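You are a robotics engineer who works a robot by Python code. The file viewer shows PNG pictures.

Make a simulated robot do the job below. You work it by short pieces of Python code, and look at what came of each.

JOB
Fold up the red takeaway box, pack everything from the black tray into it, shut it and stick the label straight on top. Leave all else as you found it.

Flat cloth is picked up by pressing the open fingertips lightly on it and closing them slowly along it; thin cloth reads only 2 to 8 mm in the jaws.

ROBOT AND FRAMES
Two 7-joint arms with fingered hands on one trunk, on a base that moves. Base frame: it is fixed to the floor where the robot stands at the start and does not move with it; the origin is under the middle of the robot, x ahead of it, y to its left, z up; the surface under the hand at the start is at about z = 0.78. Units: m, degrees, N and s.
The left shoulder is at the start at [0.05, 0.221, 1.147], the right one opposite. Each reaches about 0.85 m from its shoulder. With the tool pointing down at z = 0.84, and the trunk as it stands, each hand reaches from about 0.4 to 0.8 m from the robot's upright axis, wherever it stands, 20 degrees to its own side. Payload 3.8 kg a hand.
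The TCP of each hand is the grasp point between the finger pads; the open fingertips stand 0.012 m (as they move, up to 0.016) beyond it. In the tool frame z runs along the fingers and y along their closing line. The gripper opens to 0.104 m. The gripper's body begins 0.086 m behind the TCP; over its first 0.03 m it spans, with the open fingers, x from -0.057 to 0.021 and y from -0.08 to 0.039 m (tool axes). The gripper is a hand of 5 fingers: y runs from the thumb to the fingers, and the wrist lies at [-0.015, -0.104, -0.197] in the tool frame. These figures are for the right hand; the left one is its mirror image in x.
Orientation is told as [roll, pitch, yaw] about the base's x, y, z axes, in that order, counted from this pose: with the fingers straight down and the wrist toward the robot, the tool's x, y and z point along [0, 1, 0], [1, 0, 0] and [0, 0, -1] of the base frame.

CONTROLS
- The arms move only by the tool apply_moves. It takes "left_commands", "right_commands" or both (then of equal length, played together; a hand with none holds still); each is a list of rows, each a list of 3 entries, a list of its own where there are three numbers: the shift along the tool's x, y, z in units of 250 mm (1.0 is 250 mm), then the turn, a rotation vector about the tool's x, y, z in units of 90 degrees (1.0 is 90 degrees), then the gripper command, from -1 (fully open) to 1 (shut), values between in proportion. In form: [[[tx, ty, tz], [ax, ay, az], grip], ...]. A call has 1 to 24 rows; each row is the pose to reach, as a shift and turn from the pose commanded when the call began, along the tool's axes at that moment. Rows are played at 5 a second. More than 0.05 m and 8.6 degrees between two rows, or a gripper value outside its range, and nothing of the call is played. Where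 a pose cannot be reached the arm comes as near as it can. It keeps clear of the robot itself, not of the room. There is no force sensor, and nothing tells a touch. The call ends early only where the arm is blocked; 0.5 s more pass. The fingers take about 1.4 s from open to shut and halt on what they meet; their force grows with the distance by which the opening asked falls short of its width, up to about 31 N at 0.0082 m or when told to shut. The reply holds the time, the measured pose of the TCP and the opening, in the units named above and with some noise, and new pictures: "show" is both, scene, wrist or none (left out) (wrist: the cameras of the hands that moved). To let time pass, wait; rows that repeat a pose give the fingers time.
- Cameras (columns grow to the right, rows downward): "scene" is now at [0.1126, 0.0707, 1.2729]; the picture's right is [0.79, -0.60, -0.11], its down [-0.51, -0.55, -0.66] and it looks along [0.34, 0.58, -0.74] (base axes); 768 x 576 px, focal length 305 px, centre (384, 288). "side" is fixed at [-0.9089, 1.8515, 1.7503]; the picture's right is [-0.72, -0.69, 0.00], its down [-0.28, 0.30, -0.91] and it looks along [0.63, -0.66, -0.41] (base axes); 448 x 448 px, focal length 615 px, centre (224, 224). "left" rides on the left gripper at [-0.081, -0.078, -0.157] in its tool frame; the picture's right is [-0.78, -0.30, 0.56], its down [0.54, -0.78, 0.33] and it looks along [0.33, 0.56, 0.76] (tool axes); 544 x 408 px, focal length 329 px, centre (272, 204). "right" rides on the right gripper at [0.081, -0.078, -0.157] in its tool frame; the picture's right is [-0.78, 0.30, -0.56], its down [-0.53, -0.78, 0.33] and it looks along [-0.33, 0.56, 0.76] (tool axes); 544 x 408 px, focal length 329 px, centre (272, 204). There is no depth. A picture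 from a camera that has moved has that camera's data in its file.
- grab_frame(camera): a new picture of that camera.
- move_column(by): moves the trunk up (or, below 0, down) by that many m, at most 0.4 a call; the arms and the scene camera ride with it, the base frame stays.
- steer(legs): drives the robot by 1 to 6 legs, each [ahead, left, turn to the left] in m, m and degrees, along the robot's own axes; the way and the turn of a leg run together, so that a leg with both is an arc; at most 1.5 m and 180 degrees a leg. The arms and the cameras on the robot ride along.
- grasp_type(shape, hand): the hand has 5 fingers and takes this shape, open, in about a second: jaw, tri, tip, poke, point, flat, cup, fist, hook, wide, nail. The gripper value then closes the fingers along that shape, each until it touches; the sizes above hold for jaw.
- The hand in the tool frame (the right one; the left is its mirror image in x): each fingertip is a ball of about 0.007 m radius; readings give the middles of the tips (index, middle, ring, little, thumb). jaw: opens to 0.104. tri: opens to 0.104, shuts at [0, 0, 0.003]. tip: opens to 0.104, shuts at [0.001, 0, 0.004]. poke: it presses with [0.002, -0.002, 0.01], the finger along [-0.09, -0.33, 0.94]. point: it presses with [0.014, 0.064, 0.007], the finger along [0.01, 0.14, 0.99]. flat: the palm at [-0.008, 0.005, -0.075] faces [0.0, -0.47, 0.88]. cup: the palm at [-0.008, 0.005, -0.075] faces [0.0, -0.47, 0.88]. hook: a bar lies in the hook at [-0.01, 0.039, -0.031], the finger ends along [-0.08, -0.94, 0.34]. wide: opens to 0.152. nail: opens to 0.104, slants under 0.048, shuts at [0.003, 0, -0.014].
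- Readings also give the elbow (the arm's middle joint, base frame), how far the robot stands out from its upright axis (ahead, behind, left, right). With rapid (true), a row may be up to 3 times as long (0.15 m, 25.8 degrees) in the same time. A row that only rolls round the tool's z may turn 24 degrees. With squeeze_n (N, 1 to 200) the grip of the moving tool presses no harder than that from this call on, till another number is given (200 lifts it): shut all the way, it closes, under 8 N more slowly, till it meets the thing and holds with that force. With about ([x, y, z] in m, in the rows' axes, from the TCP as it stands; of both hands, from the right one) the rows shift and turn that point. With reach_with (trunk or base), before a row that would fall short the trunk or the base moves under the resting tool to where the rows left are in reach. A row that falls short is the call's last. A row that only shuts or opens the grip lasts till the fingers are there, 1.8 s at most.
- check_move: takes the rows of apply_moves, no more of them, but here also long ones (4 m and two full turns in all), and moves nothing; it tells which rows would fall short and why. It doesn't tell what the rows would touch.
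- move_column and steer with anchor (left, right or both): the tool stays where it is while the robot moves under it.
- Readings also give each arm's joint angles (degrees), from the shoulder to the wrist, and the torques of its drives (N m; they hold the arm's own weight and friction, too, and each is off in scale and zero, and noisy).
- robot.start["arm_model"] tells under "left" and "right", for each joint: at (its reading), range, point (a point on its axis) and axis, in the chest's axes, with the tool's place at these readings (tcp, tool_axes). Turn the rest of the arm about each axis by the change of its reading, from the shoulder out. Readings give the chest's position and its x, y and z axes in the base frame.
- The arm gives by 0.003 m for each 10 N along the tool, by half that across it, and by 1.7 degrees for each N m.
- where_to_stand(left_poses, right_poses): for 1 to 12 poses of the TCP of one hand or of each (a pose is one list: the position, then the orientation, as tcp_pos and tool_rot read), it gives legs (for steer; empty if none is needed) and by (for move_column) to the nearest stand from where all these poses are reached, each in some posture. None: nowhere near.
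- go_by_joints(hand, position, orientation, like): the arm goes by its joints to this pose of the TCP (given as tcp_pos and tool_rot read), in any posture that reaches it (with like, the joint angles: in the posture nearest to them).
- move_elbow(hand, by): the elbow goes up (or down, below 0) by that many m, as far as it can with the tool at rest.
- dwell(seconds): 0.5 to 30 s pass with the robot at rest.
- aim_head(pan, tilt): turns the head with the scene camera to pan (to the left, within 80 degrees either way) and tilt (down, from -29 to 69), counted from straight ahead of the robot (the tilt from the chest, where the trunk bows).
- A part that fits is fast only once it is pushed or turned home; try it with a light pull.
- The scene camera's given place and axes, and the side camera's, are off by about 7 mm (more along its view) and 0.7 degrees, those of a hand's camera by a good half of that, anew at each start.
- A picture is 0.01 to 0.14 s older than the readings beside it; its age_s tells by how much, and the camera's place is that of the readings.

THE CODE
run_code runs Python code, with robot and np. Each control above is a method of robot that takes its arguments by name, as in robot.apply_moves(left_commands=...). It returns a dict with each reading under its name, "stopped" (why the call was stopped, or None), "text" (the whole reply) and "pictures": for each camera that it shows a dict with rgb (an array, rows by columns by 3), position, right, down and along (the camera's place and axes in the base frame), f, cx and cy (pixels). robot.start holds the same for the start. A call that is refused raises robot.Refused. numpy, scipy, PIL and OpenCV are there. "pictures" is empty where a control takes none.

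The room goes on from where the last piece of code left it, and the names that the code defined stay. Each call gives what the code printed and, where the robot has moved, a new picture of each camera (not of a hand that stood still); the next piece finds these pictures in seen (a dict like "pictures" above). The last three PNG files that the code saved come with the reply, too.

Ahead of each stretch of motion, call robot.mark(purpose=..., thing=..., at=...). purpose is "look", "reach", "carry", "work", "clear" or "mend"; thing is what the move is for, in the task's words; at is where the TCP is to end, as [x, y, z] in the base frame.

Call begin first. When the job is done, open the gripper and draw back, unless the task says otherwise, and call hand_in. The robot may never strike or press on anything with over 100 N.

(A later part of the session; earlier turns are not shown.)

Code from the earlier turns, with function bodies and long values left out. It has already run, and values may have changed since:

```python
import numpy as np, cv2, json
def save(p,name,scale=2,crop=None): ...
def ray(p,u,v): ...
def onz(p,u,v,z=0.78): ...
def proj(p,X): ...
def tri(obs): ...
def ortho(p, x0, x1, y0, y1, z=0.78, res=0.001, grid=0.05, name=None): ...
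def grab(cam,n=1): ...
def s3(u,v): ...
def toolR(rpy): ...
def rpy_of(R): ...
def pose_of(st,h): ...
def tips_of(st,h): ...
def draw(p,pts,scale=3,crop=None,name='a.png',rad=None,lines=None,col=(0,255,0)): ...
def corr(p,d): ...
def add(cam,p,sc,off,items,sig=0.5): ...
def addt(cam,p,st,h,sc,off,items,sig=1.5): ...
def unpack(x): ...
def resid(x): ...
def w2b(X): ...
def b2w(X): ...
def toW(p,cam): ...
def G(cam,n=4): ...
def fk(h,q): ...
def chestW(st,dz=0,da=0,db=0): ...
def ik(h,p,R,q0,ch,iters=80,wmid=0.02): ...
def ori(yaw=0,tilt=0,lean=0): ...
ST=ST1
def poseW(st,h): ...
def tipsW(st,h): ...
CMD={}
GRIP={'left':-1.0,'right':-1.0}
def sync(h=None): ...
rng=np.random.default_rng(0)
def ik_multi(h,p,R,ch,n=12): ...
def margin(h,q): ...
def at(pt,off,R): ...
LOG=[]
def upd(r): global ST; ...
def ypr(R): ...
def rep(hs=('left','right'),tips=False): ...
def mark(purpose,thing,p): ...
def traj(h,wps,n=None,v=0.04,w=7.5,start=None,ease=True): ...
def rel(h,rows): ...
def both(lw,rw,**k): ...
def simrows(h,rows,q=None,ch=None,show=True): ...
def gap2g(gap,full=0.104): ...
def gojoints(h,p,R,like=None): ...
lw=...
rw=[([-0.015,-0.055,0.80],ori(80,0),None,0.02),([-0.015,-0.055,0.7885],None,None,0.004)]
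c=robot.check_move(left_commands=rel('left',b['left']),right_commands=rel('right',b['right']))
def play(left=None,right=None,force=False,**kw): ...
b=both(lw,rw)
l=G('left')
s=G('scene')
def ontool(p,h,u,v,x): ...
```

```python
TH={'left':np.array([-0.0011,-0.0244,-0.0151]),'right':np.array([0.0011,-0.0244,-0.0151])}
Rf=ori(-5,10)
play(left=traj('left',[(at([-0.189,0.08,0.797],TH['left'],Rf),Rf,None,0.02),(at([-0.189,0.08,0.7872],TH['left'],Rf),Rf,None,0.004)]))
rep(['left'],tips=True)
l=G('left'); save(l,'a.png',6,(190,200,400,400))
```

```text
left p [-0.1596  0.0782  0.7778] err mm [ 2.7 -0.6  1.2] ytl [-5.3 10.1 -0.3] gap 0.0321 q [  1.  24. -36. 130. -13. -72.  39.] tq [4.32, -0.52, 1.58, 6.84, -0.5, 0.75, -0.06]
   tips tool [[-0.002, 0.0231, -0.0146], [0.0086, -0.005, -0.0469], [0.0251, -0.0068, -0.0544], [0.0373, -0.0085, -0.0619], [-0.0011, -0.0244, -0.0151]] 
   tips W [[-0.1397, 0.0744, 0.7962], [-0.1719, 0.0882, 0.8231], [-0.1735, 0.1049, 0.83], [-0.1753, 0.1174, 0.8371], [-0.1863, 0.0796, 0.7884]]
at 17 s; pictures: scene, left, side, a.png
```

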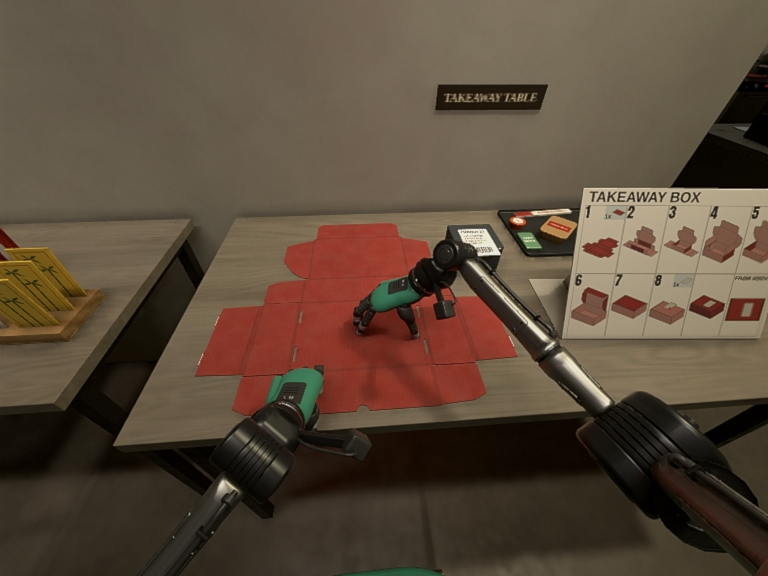

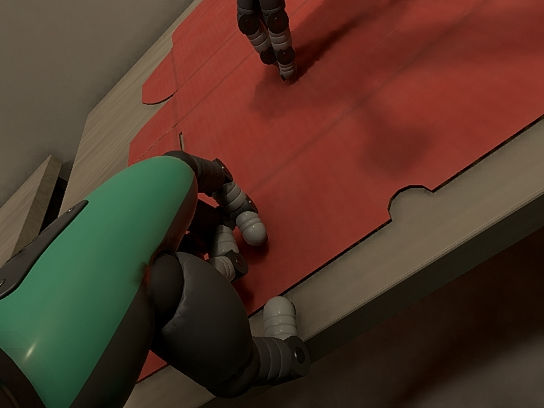

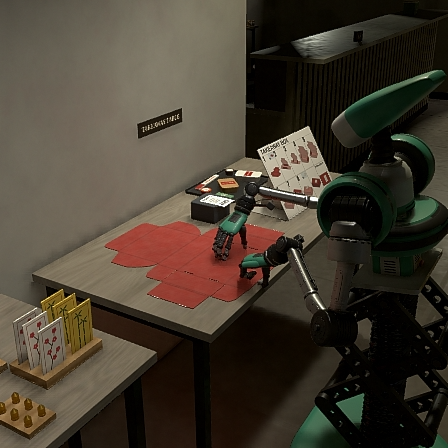

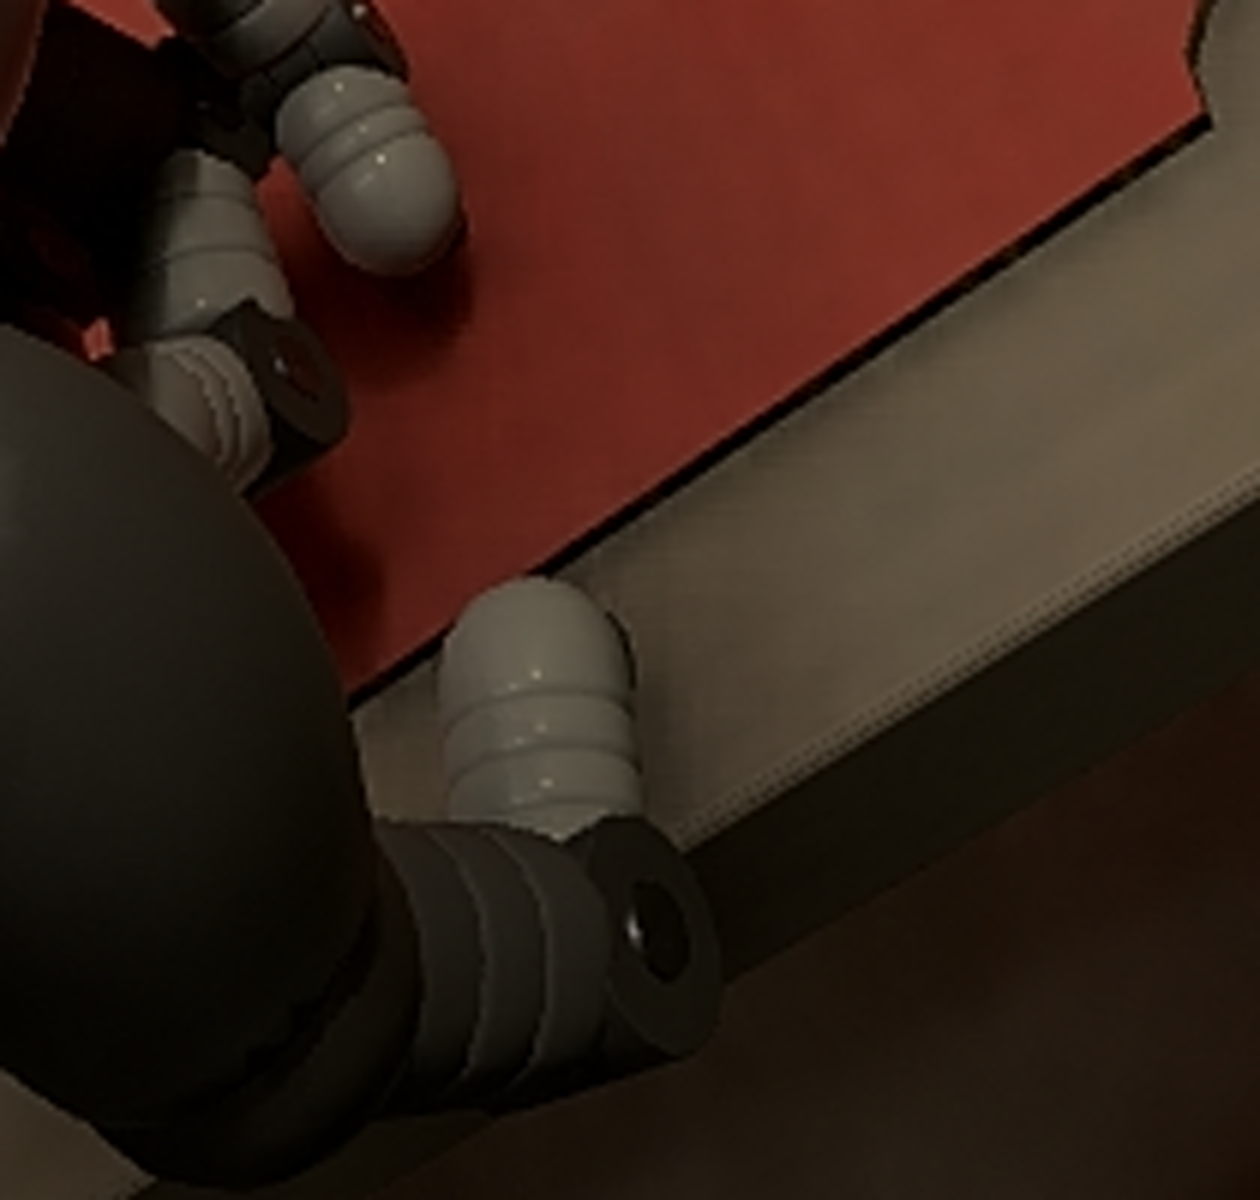

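```python
def kabsch(A,B):
    a=A.mean(0);b=B.mean(0);U,S,Vt=np.linalg.svd((B-b).T@(A-a));d=np.sign(np.linalg.det(U@Vt));R=U@np.diag([1,1,d])@Vt
    return b-R@a,R
def synccmd(h,show=False):
    A=[];B=[];T=np.array(ST[h+'_fingertips'])
    for k in range(14):
        d=np.zeros(3) if k==0 else rng.uniform(-0.06,0.06,3)
        c=robot.check_move(**{h+'_commands':[[list(map(float,d/0.25)),[0,0,0],float(np.clip(GRIP[h],-1,1))]]})
        key=[x for x in c if x.startswith(h+' fingertips')]
        if key and 'every row is in reach' in c['text']: A+=list(T+d);B+=list(b2w(c[key[0]]))
    if len(A)<15: print('synccmd: few rows',len(A)); 
    if len(A)==0: sync(h); return
    p,R=kabsch(np.array(A),np.array(B))
    if show: print(h,'cmd shift mm',((p-CMD[h][0])*1e3).round(1),ypr(R),'rms',np.sqrt(np.mean((np.array(A)@R.T+p-B)**2)).round(5))
    CMD[h]=(p,R)
synccmd('left',True); synccmd('right',True); rep()
```

```text
left cmd shift mm [ 1.8 -1.1  0.8] [-4.9  9.9 -0.1] rms 0.00043
right cmd shift mm [ 0.3 -1.4 -0.6] [79.9 -0.2  0. ] rms 0.00044
left p [-0.1596  0.0782  0.7778] err mm [0.9 0.5 0.5] ytl [-5.3 10.1 -0.3] gap 0.0321 q [  1.  24. -36. 130. -13. -72.  39.] tq [4.32, -0.52, 1.58, 6.84, -0.5, 0.75, -0.06]
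right p [-0.0152 -0.0556  0.7923] err mm [-0.4  0.8  4.4] ytl [80.1  1.1 -0.4] gap 0.1038 q [ 48.  20. -35.  77.  66. -77. -53.] tq [8.52, 1.4, 1.89, 4.51, -0.42, 0.18, -0.17]
at 17 s; pictures: scene, side
```

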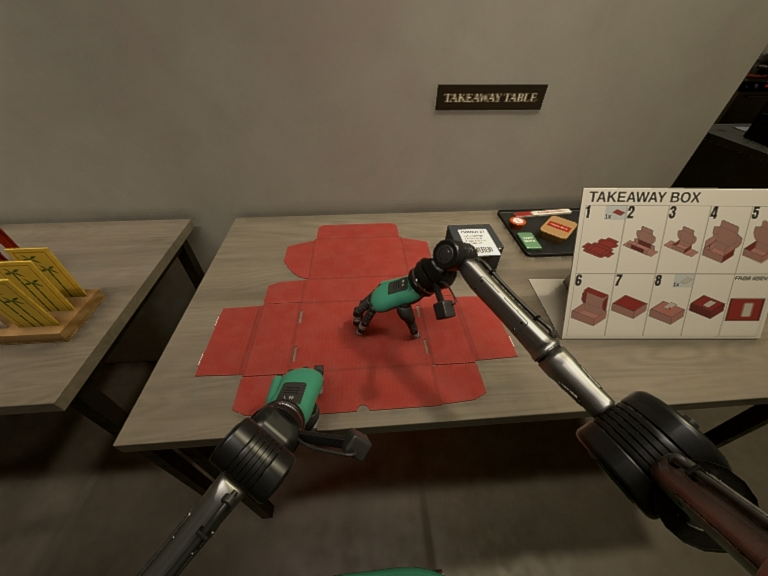

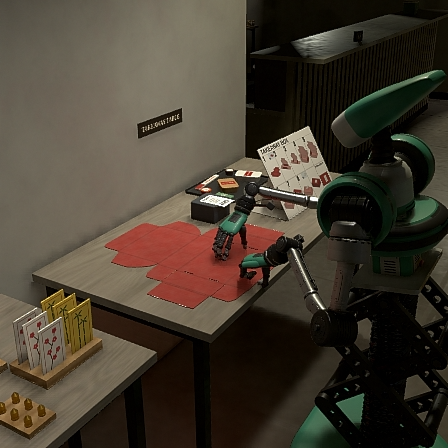

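```python
mark('work','front wall of the red box',at([-0.171,0.08,0.786],TH['left'],Rf))
play(left=traj('left',[(at([-0.186,0.08,0.786],TH['left'],Rf),Rf,None,0.002),(at([-0.171,0.08,0.786],TH['left'],Rf),Rf,None,0.003)]))
rep(tips=True)
l=G('left'); save(l,'a.png',6,(190,200,400,400))
```

```text
left p [-0.1473  0.0801  0.7779] err mm [-2.9  1.3  2.5] ytl [-5.2 10.  -0.3] gap 0.0338 q [  4.  23. -35. 128. -11. -72.  38.] tq [5.59, 0.12, 2.65, 4.3, -0.93, 1.08, -0.07]
   tips tool [[-0.002, 0.0231, -0.0146], [0.0086, -0.005, -0.0469], [0.0251, -0.0068, -0.0544], [0.0373, -0.0085, -0.0619], [-0.0016, -0.0254, -0.0158]] 
   tips W [[-0.1273, 0.0763, 0.7963], [-0.1595, 0.09, 0.8232], [-0.1611, 0.1068, 0.8302], [-0.1629, 0.1192, 0.8372], [-0.1751, 0.081, 0.7891]]
right p [-0.0147 -0.0554  0.7926] err mm [0.  1.  4.7] ytl [79.8  0.9 -0.4] gap 0.1039 q [ 48.  20. -35.  77.  66. -77. -52.] tq [8.53, 1.53, 1.72, 4.62, -0.18, -0.4, -0.15]
   tips tool [[0.0062, 0.0575, 0.0029], [-0.0119, 0.0612, 0.0043], [-0.0279, 0.0589, -0.0008], [-0.0436, 0.0565, -0.0194], [-0.0005, -0.0595, 0.0022]] 
   tips W [[-0.0106, 0.0023, 0.7906], [0.0079, 0.0028, 0.7893], [0.0232, -0.0024, 0.7945], [0.038, -0.0078, 0.8132], [-0.0248, -0.114, 0.7895]]
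at 19 s; pictures: scene, left, side, a.png
```

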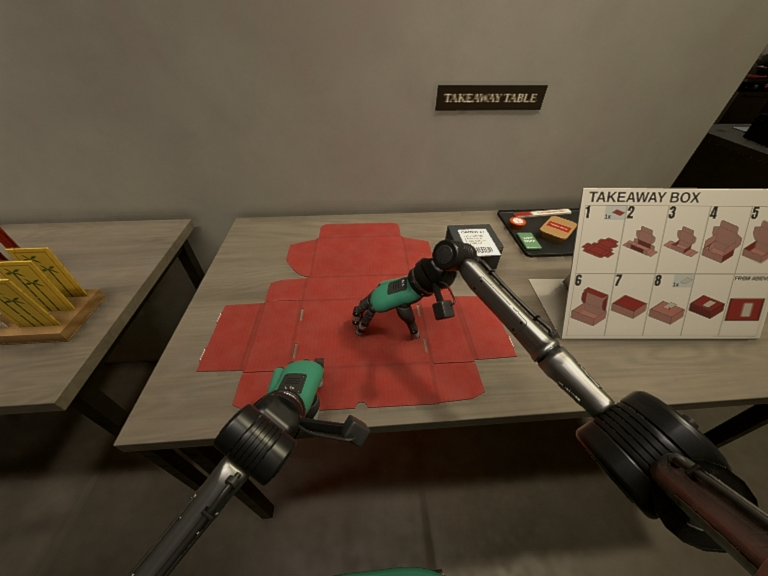

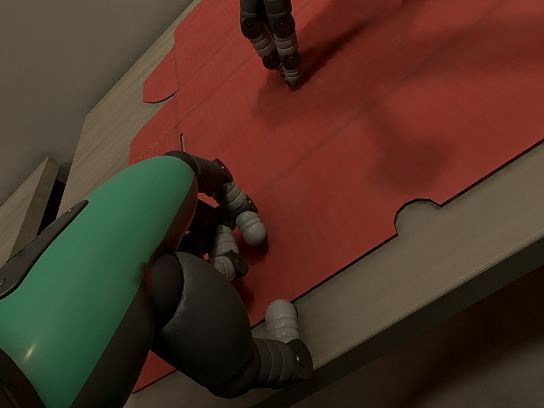

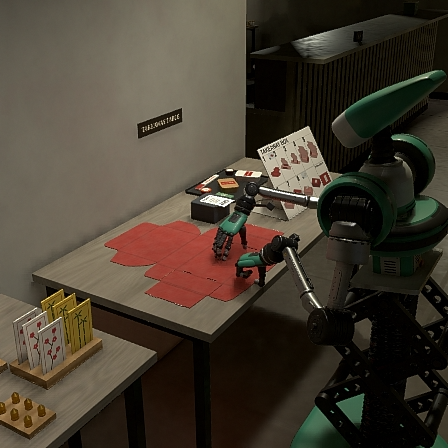

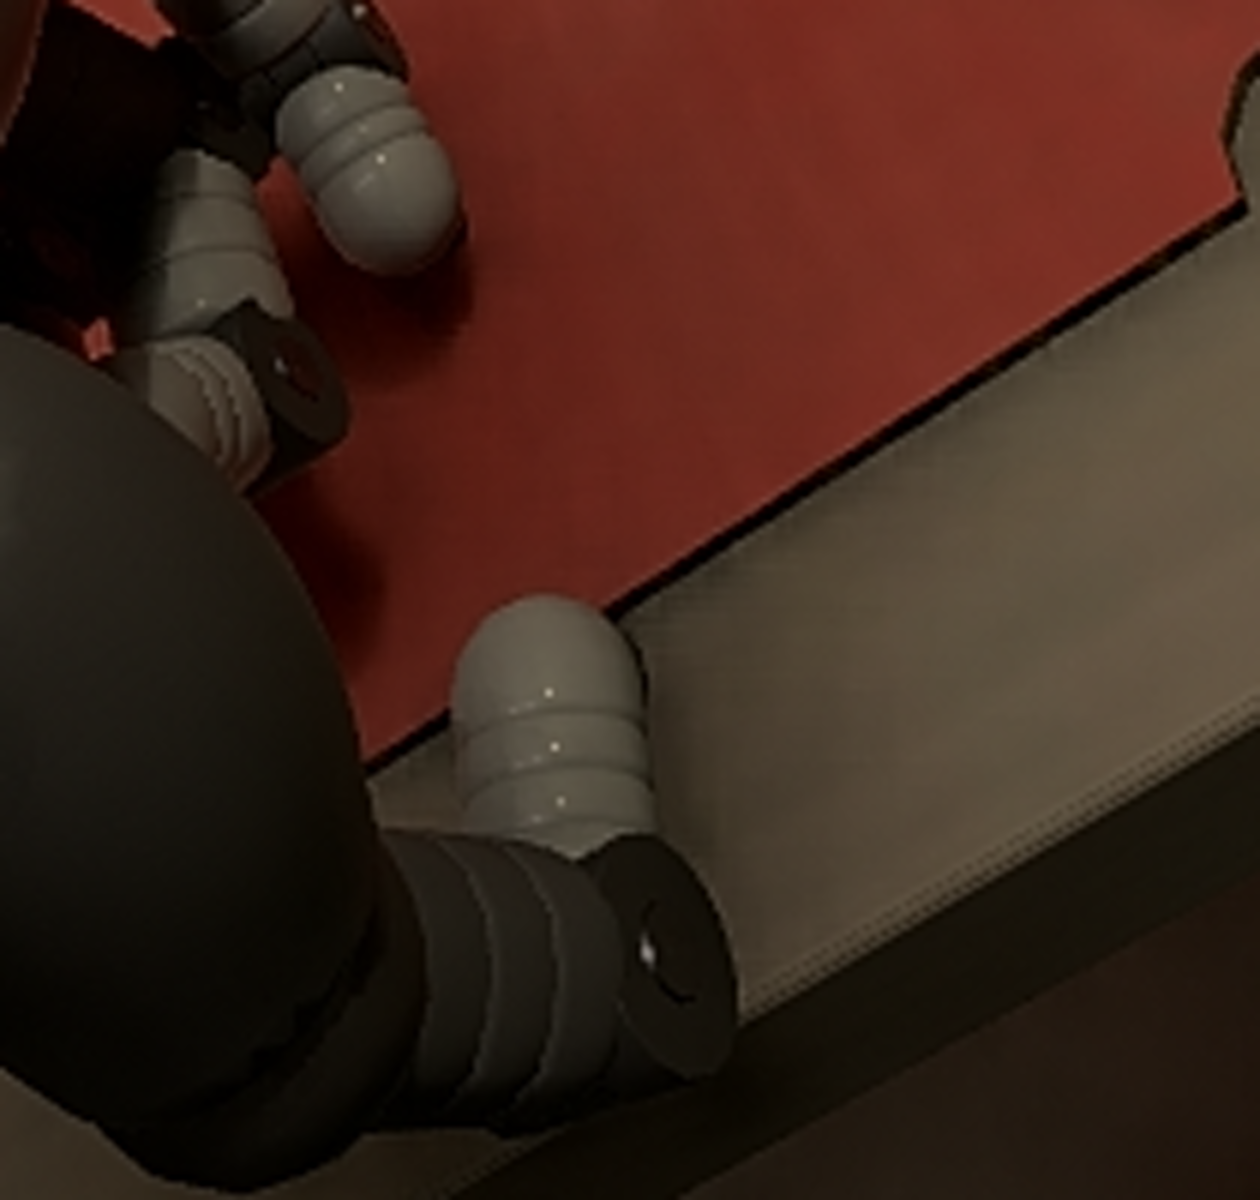

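```python
def wrench(h,st,ref,pt=None):
    q=np.array(st[h+'_joint angles']); x,Rr,pts,axs=fk(h,q); cp,cR=chestW(st)
    X=x if pt is None else cR.T@(np.asarray(pt)-cp)
    J=np.cross(axs,X-pts); dt=np.array(st[h+'_joint torques'])-np.array(ref[h+'_joint torques'])
    w=1/np.array([.7,.7,.4,.4,.08,.08,.04])
    F=np.linalg.lstsq(J*w[:,None],-dt*w,rcond=None)[0]
    return (cR@F).round(1)
print('force on thumb',wrench('left',LOG[-1],LOG[-2],tipsW(ST,'left')[4]))
ortho(l,-0.22,-0.06,-0.13,0.13,z=0.7822,res=0.0002,grid=0.01,name='a.png');
s=G('scene'); ortho(s,-0.25,0.5,-0.45,0.45,z=0.782,res=0.001,grid=0.05,name='b.png');
```

```text
force on thumb [-7.5  0.6  6.3]
at 19 s; pictures: a.png, b.png
```

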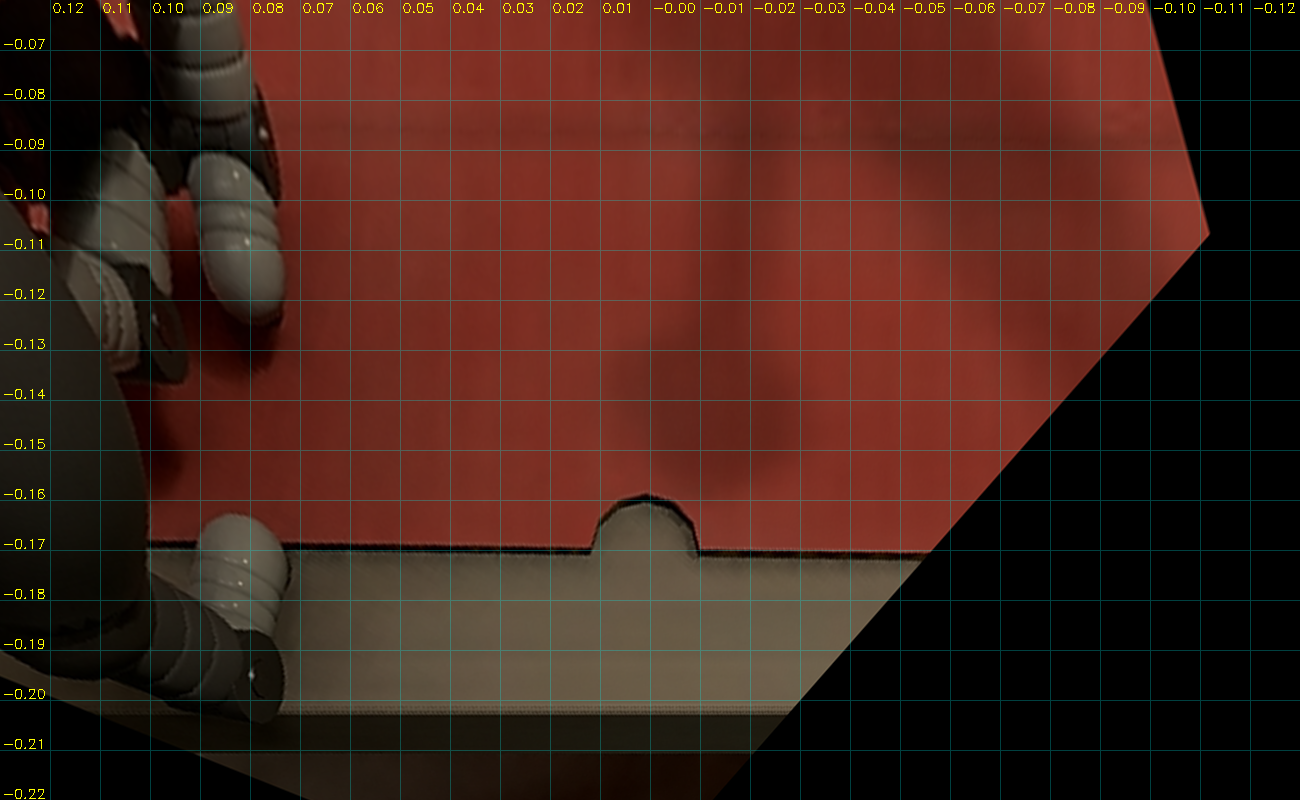

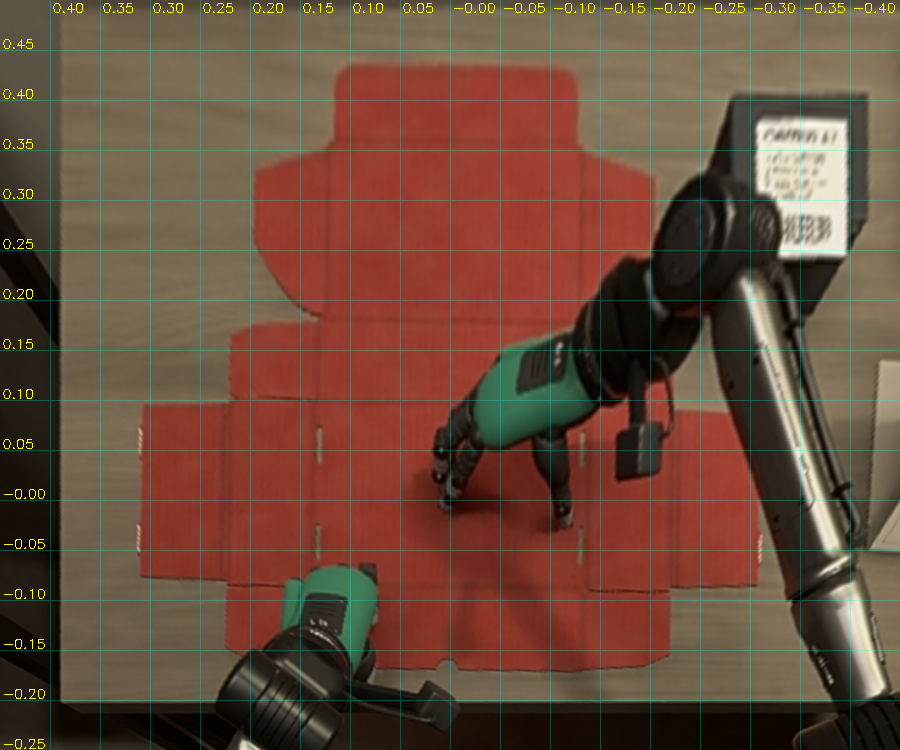

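```python
play(left=traj('left',[(at([-0.1705,0.08,0.792],TH['left'],Rf),Rf,None,0.003),(at([-0.170,0.08,0.799],TH['left'],Rf),Rf,None,0.004)]))
rep(tips=True); print('force on thumb',wrench('left',LOG[-1],LOG[-3],tipsW(ST,'left')[4]))
l=G('left'); save(l,'a.png',6,(190,200,400,400))
```

```text
left p [-0.1431  0.0793  0.7887] err mm [0.3 0.5 0.3] ytl [-5.3 10.3 -0.3] gap 0.0326 q [  4.  23. -35. 129. -11. -73.  38.] tq [5.68, -0.79, 1.86, 6.64, -0.41, 0.69, -0.08]
   tips tool [[-0.002, 0.0231, -0.0146], [0.0086, -0.005, -0.0469], [0.0251, -0.0068, -0.0544], [0.0373, -0.0085, -0.0619], [-0.0019, -0.0236, -0.0151]] 
   tips W [[-0.1232, 0.0755, 0.8072], [-0.1555, 0.0893, 0.8339], [-0.1571, 0.1061, 0.8409], [-0.1589, 0.1185, 0.8479], [-0.169, 0.0798, 0.7993]]
right p [-0.0141 -0.0539  0.7927] err mm [0.7 2.5 4.8] ytl [80.   1.2 -0.5] gap 0.1034 q [ 48.  20. -35.  77.  66. -77. -52.] tq [8.29, 2.75, 1.73, 4.14, -0.56, -0.41, -0.19]
   tips tool [[0.0062, 0.0575, 0.0029], [-0.0106, 0.0575, 0.004], [-0.0279, 0.0589, -0.0008], [-0.0436, 0.0565, -0.0194], [-0.0005, -0.0595, 0.0022]] 
   tips W [[-0.0101, 0.0038, 0.791], [0.0064, 0.0009, 0.79], [0.0236, -0.0008, 0.795], [0.0385, -0.0063, 0.8137], [-0.0239, -0.1125, 0.7893]]
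force on thumb [ 0.2 -0.   0.1]
at 21 s; pictures: scene, left, side, a.png
```

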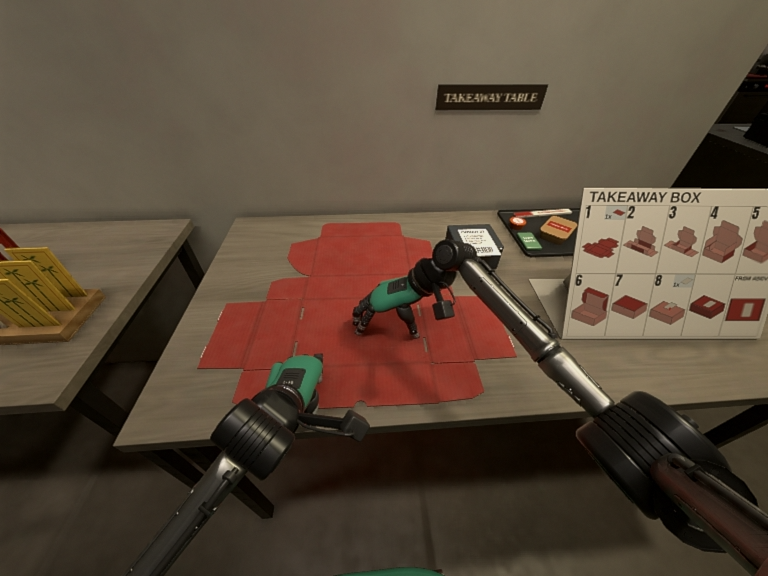

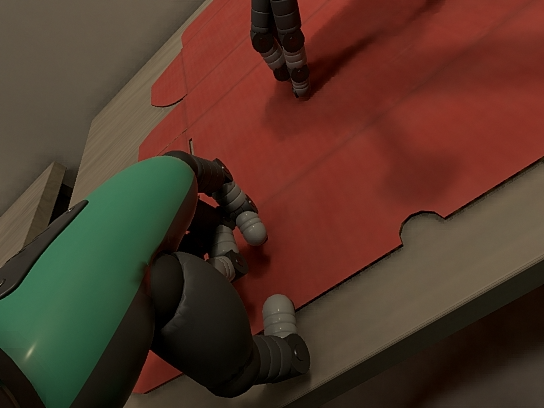

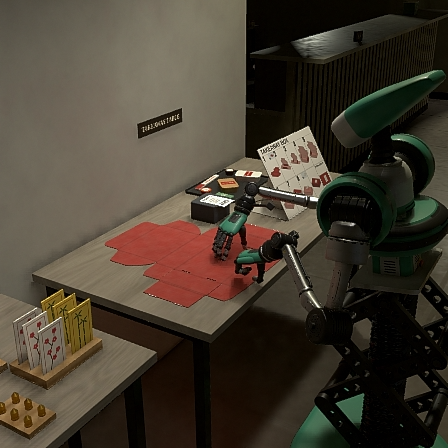

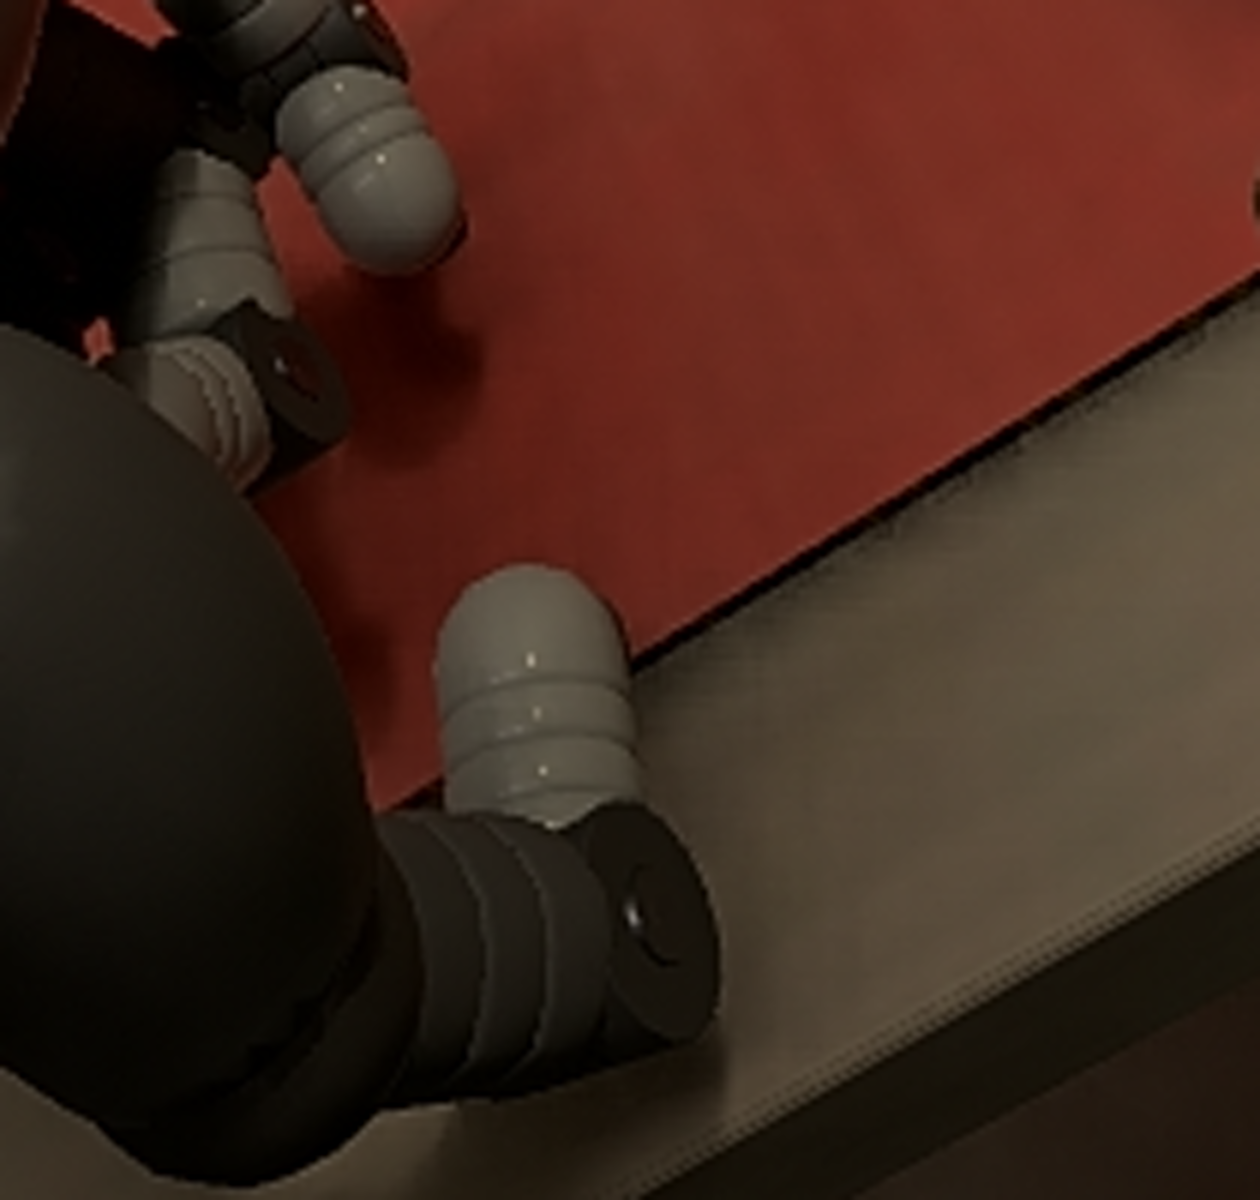

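```python
im=ortho(l,-0.22,-0.06,-0.13,0.13,z=0.7822,res=0.0002,grid=0,name=None)
ortho(l,-0.22,-0.06,-0.13,0.13,z=0.7822,res=0.0002,grid=0.01,name='a.png')
for b0 in(0.05,0.03,-0.03,-0.045):
    c=int((0.13-b0)/0.0002); pr=im[:,c-20:c+20].astype(float).mean(1)
    a=-0.06-np.arange(len(pr))*0.0002
    i0=np.argmin(np.abs(a+0.07));i1=np.argmin(np.abs(a+0.1))
    det=pr[:,0]-cv2.GaussianBlur(pr[:,:1],(0,0),15)[:,0]
    ic=i0+np.argmin(cv2.GaussianBlur(det[:,None],(0,0),3)[i0:i1,0])
    j0=np.argmin(np.abs(a+0.15)); ie=j0+np.argmin(np.diff(pr[j0:j0+150,0]))
    print(b0,'crease',a[ic].round(4),'edge',a[ie].round(4),'width',(a[ic]-a[ie]).round(4),pr[ie:ie+40:3,1].round(0))
s=G('scene',6); rr=G('right'); ortho(rr,-0.22,0.2,-0.15,0.25,z=0.7822,res=0.0004,grid=0.02,name='b.png');
ortho(s,-0.22,0.2,-0.35,0.35,z=0.7822,res=0.0005,grid=0.02,name='c.png');
```

```text
0.05 crease -0.0822 edge -0.1646 width 0.0824 [37.  2.  4. 40. 45. 51. 55. 59. 62. 65. 68. 70. 72. 73.]
0.03 crease -0.0828 edge -0.1652 width 0.0824 [35.  2.  6. 50. 50. 61. 64. 68. 71. 74. 77. 79. 80. 81.]
-0.03 crease -0.0846 edge -0.1668 width 0.0822 [45.  8. 17. 49. 53. 66. 70. 74. 79. 82. 85. 87. 90. 92.]
-0.045 crease -0.0846 edge -0.1672 width 0.0826 [48.  6. 17. 49. 51. 70. 73. 77. 81. 83. 80. 76. 72. 67.]
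at 21 s; pictures: a.png, b.png, c.png
```

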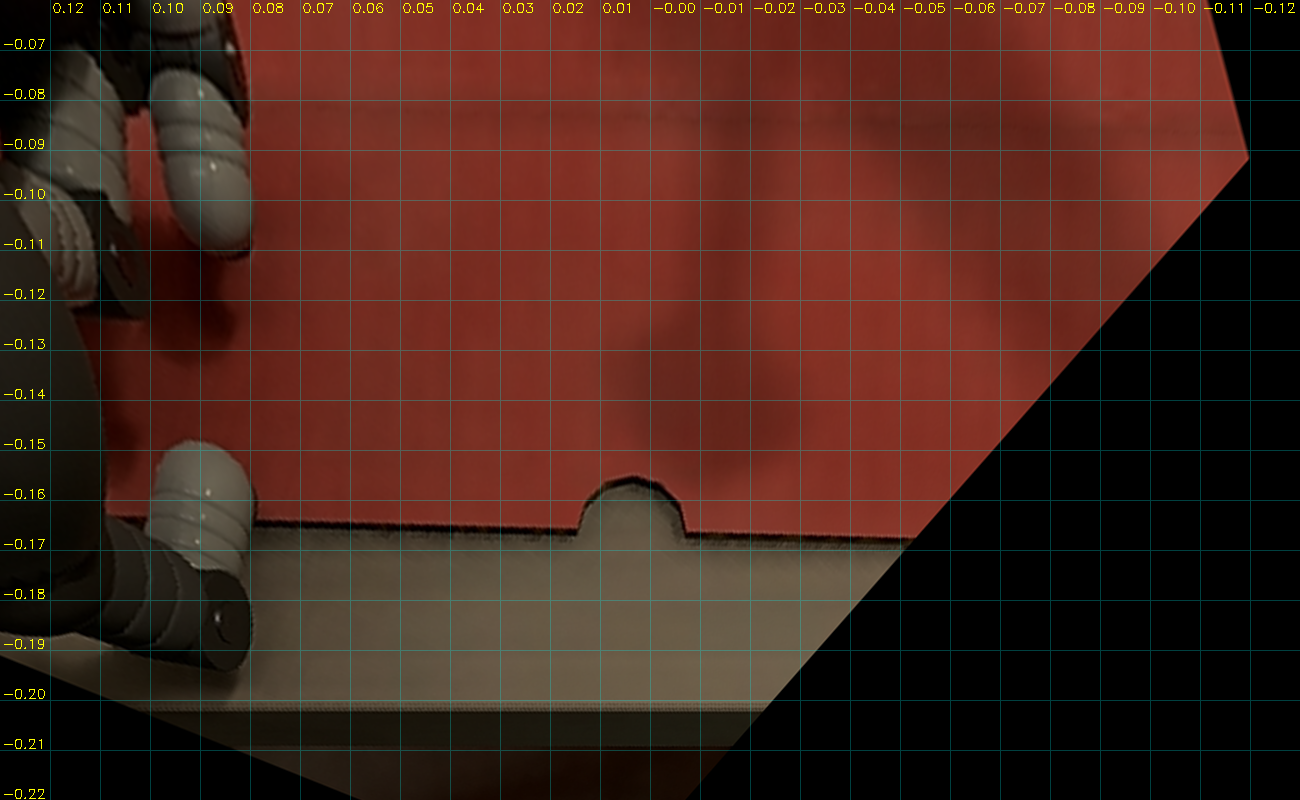

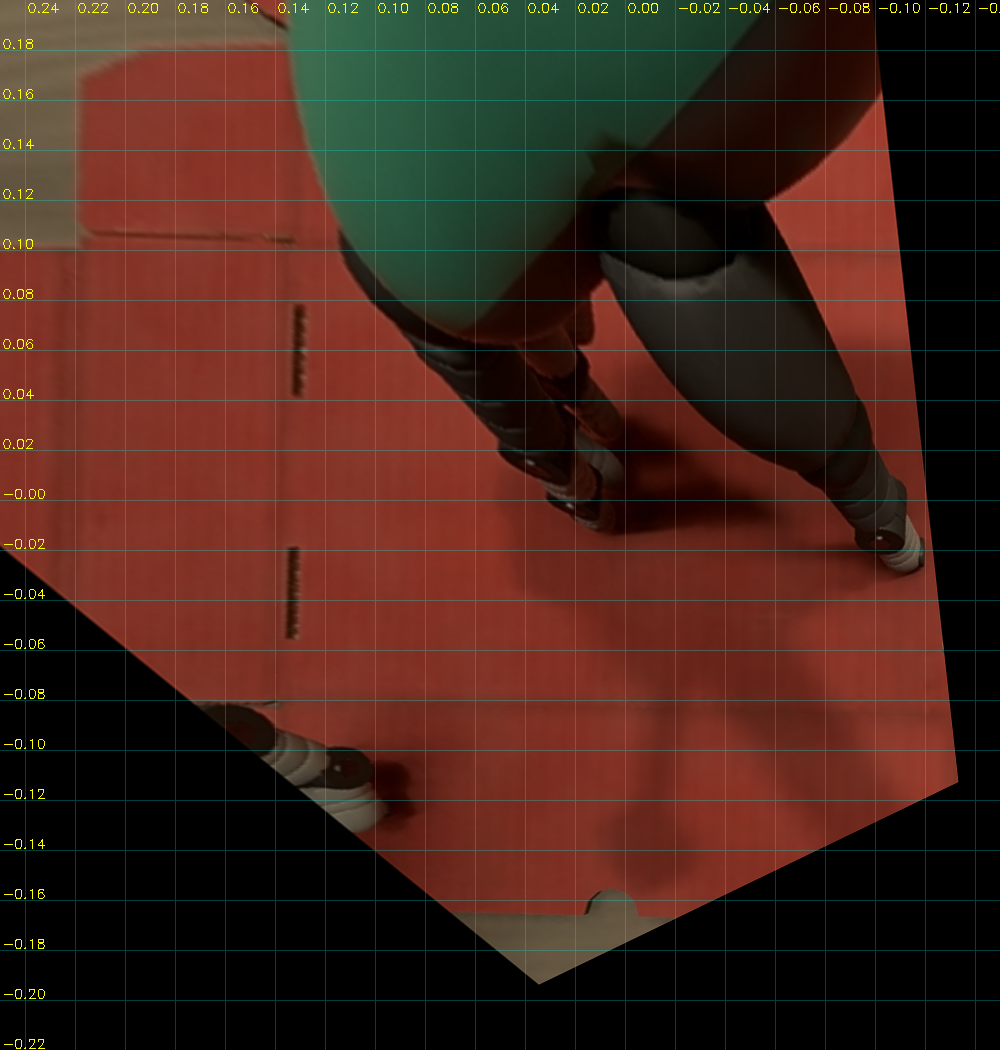

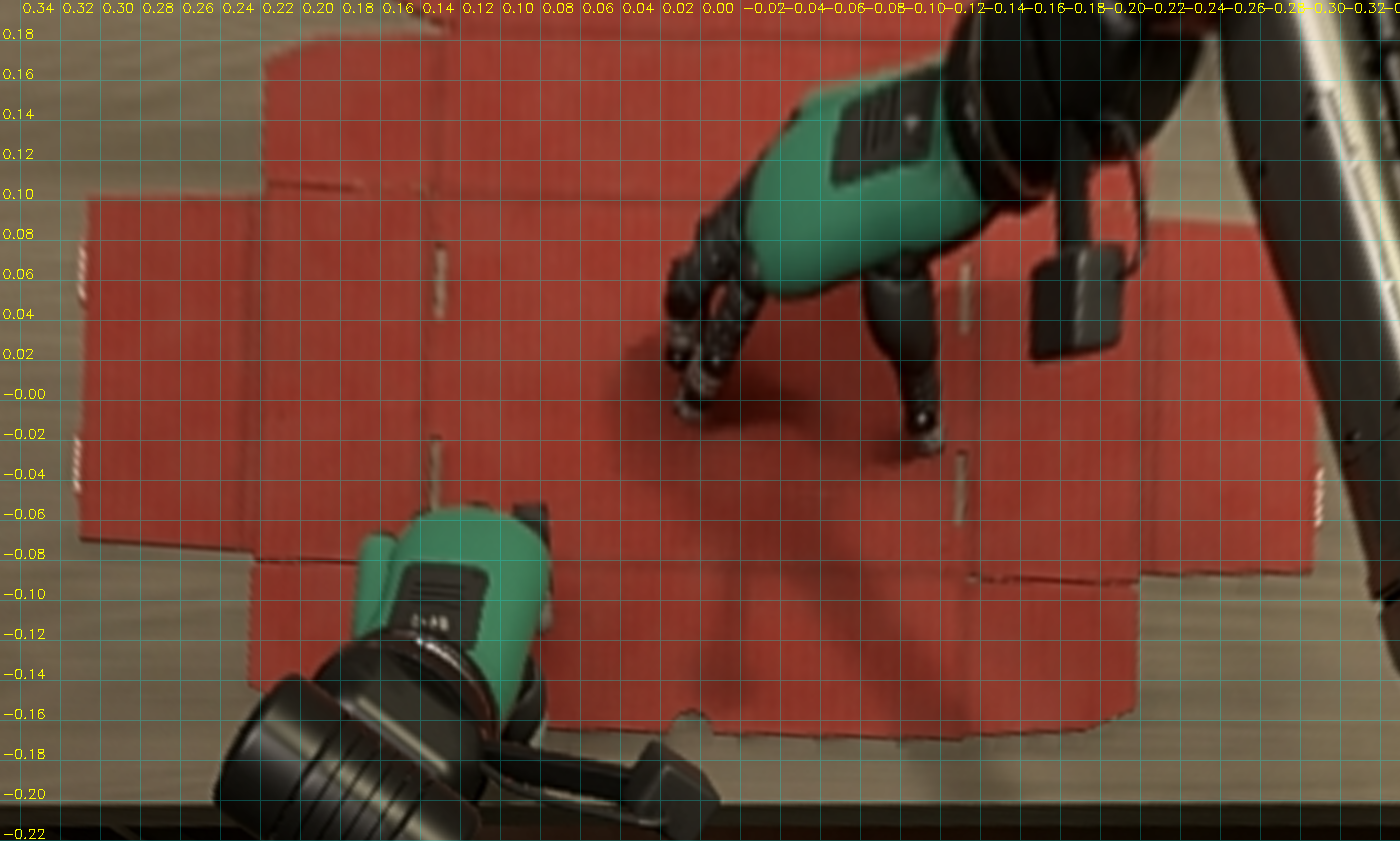

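```python
def T_(h,pt,R,v=None,g=None): return (at(pt,TH[h],R),R,g)+(() if v is None else (v,))
w=[T_('left',[-0.177,0.08,0.797],Rf,0.008),T_('left',[-0.177,0.08,0.7872],Rf,0.006),T_('left',[-0.1665,0.08,0.7875],Rf,0.004)]
for h_ in(0.006,0.012,0.02,0.03):
    w.append(T_('left',[-0.081-np.sqrt(0.083**2-h_**2)-0.0025,0.08,0.7865+h_],Rf,0.005))
mark('work','front wall of the red box',w[-1][0])
play(left=traj('left',w))
rep(tips=True); print('force on thumb',wrench('left',LOG[-1],LOG[-2],tipsW(ST,'left')[4]))
l=G('left'); save(l,'a.png',6,(190,200,400,400))
```

```text
left p [-0.1349  0.0801  0.8054] err mm [-0.6  1.3 -0.5] ytl [-5.3 10.3 -0.3] gap 0.0325 q [  7.  22. -34. 130.  -9. -76.  36.] tq [6.19, -0.69, 2.0, 6.68, -0.45, 0.66, -0.08]
   tips tool [[-0.002, 0.0231, -0.0146], [0.0086, -0.005, -0.0469], [0.0251, -0.0068, -0.0544], [0.0373, -0.0085, -0.0619], [-0.0018, -0.0243, -0.0148]] 
   tips W [[-0.115, 0.0763, 0.8239], [-0.1473, 0.0901, 0.8506], [-0.1489, 0.1069, 0.8576], [-0.1508, 0.1193, 0.8646], [-0.1615, 0.0808, 0.8156]]
right p [-0.0154 -0.0564  0.7927] err mm [-0.7  0.   4.8] ytl [79.9  1.2 -0.5] gap 0.0974 q [ 48.  20. -35.  77.  66. -77. -52.] tq [7.91, 1.96, 1.35, 4.29, -0.35, -0.32, -0.21]
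   tips tool [[0.0062, 0.0575, 0.0029], [-0.0107, 0.0583, 0.0039], [-0.0279, 0.0589, -0.0008], [-0.0436, 0.0565, -0.0194], [-0.0004, -0.0593, 0.0006]] 
   tips W [[-0.0114, 0.0014, 0.791], [0.0054, -0.0008, 0.7901], [0.0224, -0.0033, 0.795], [0.0372, -0.0088, 0.8137], [-0.0255, -0.1148, 0.7909]]
force on thumb [ 0.1 -0.3 -0.3]
at 24 s; pictures: scene, right, left, side, a.png
```

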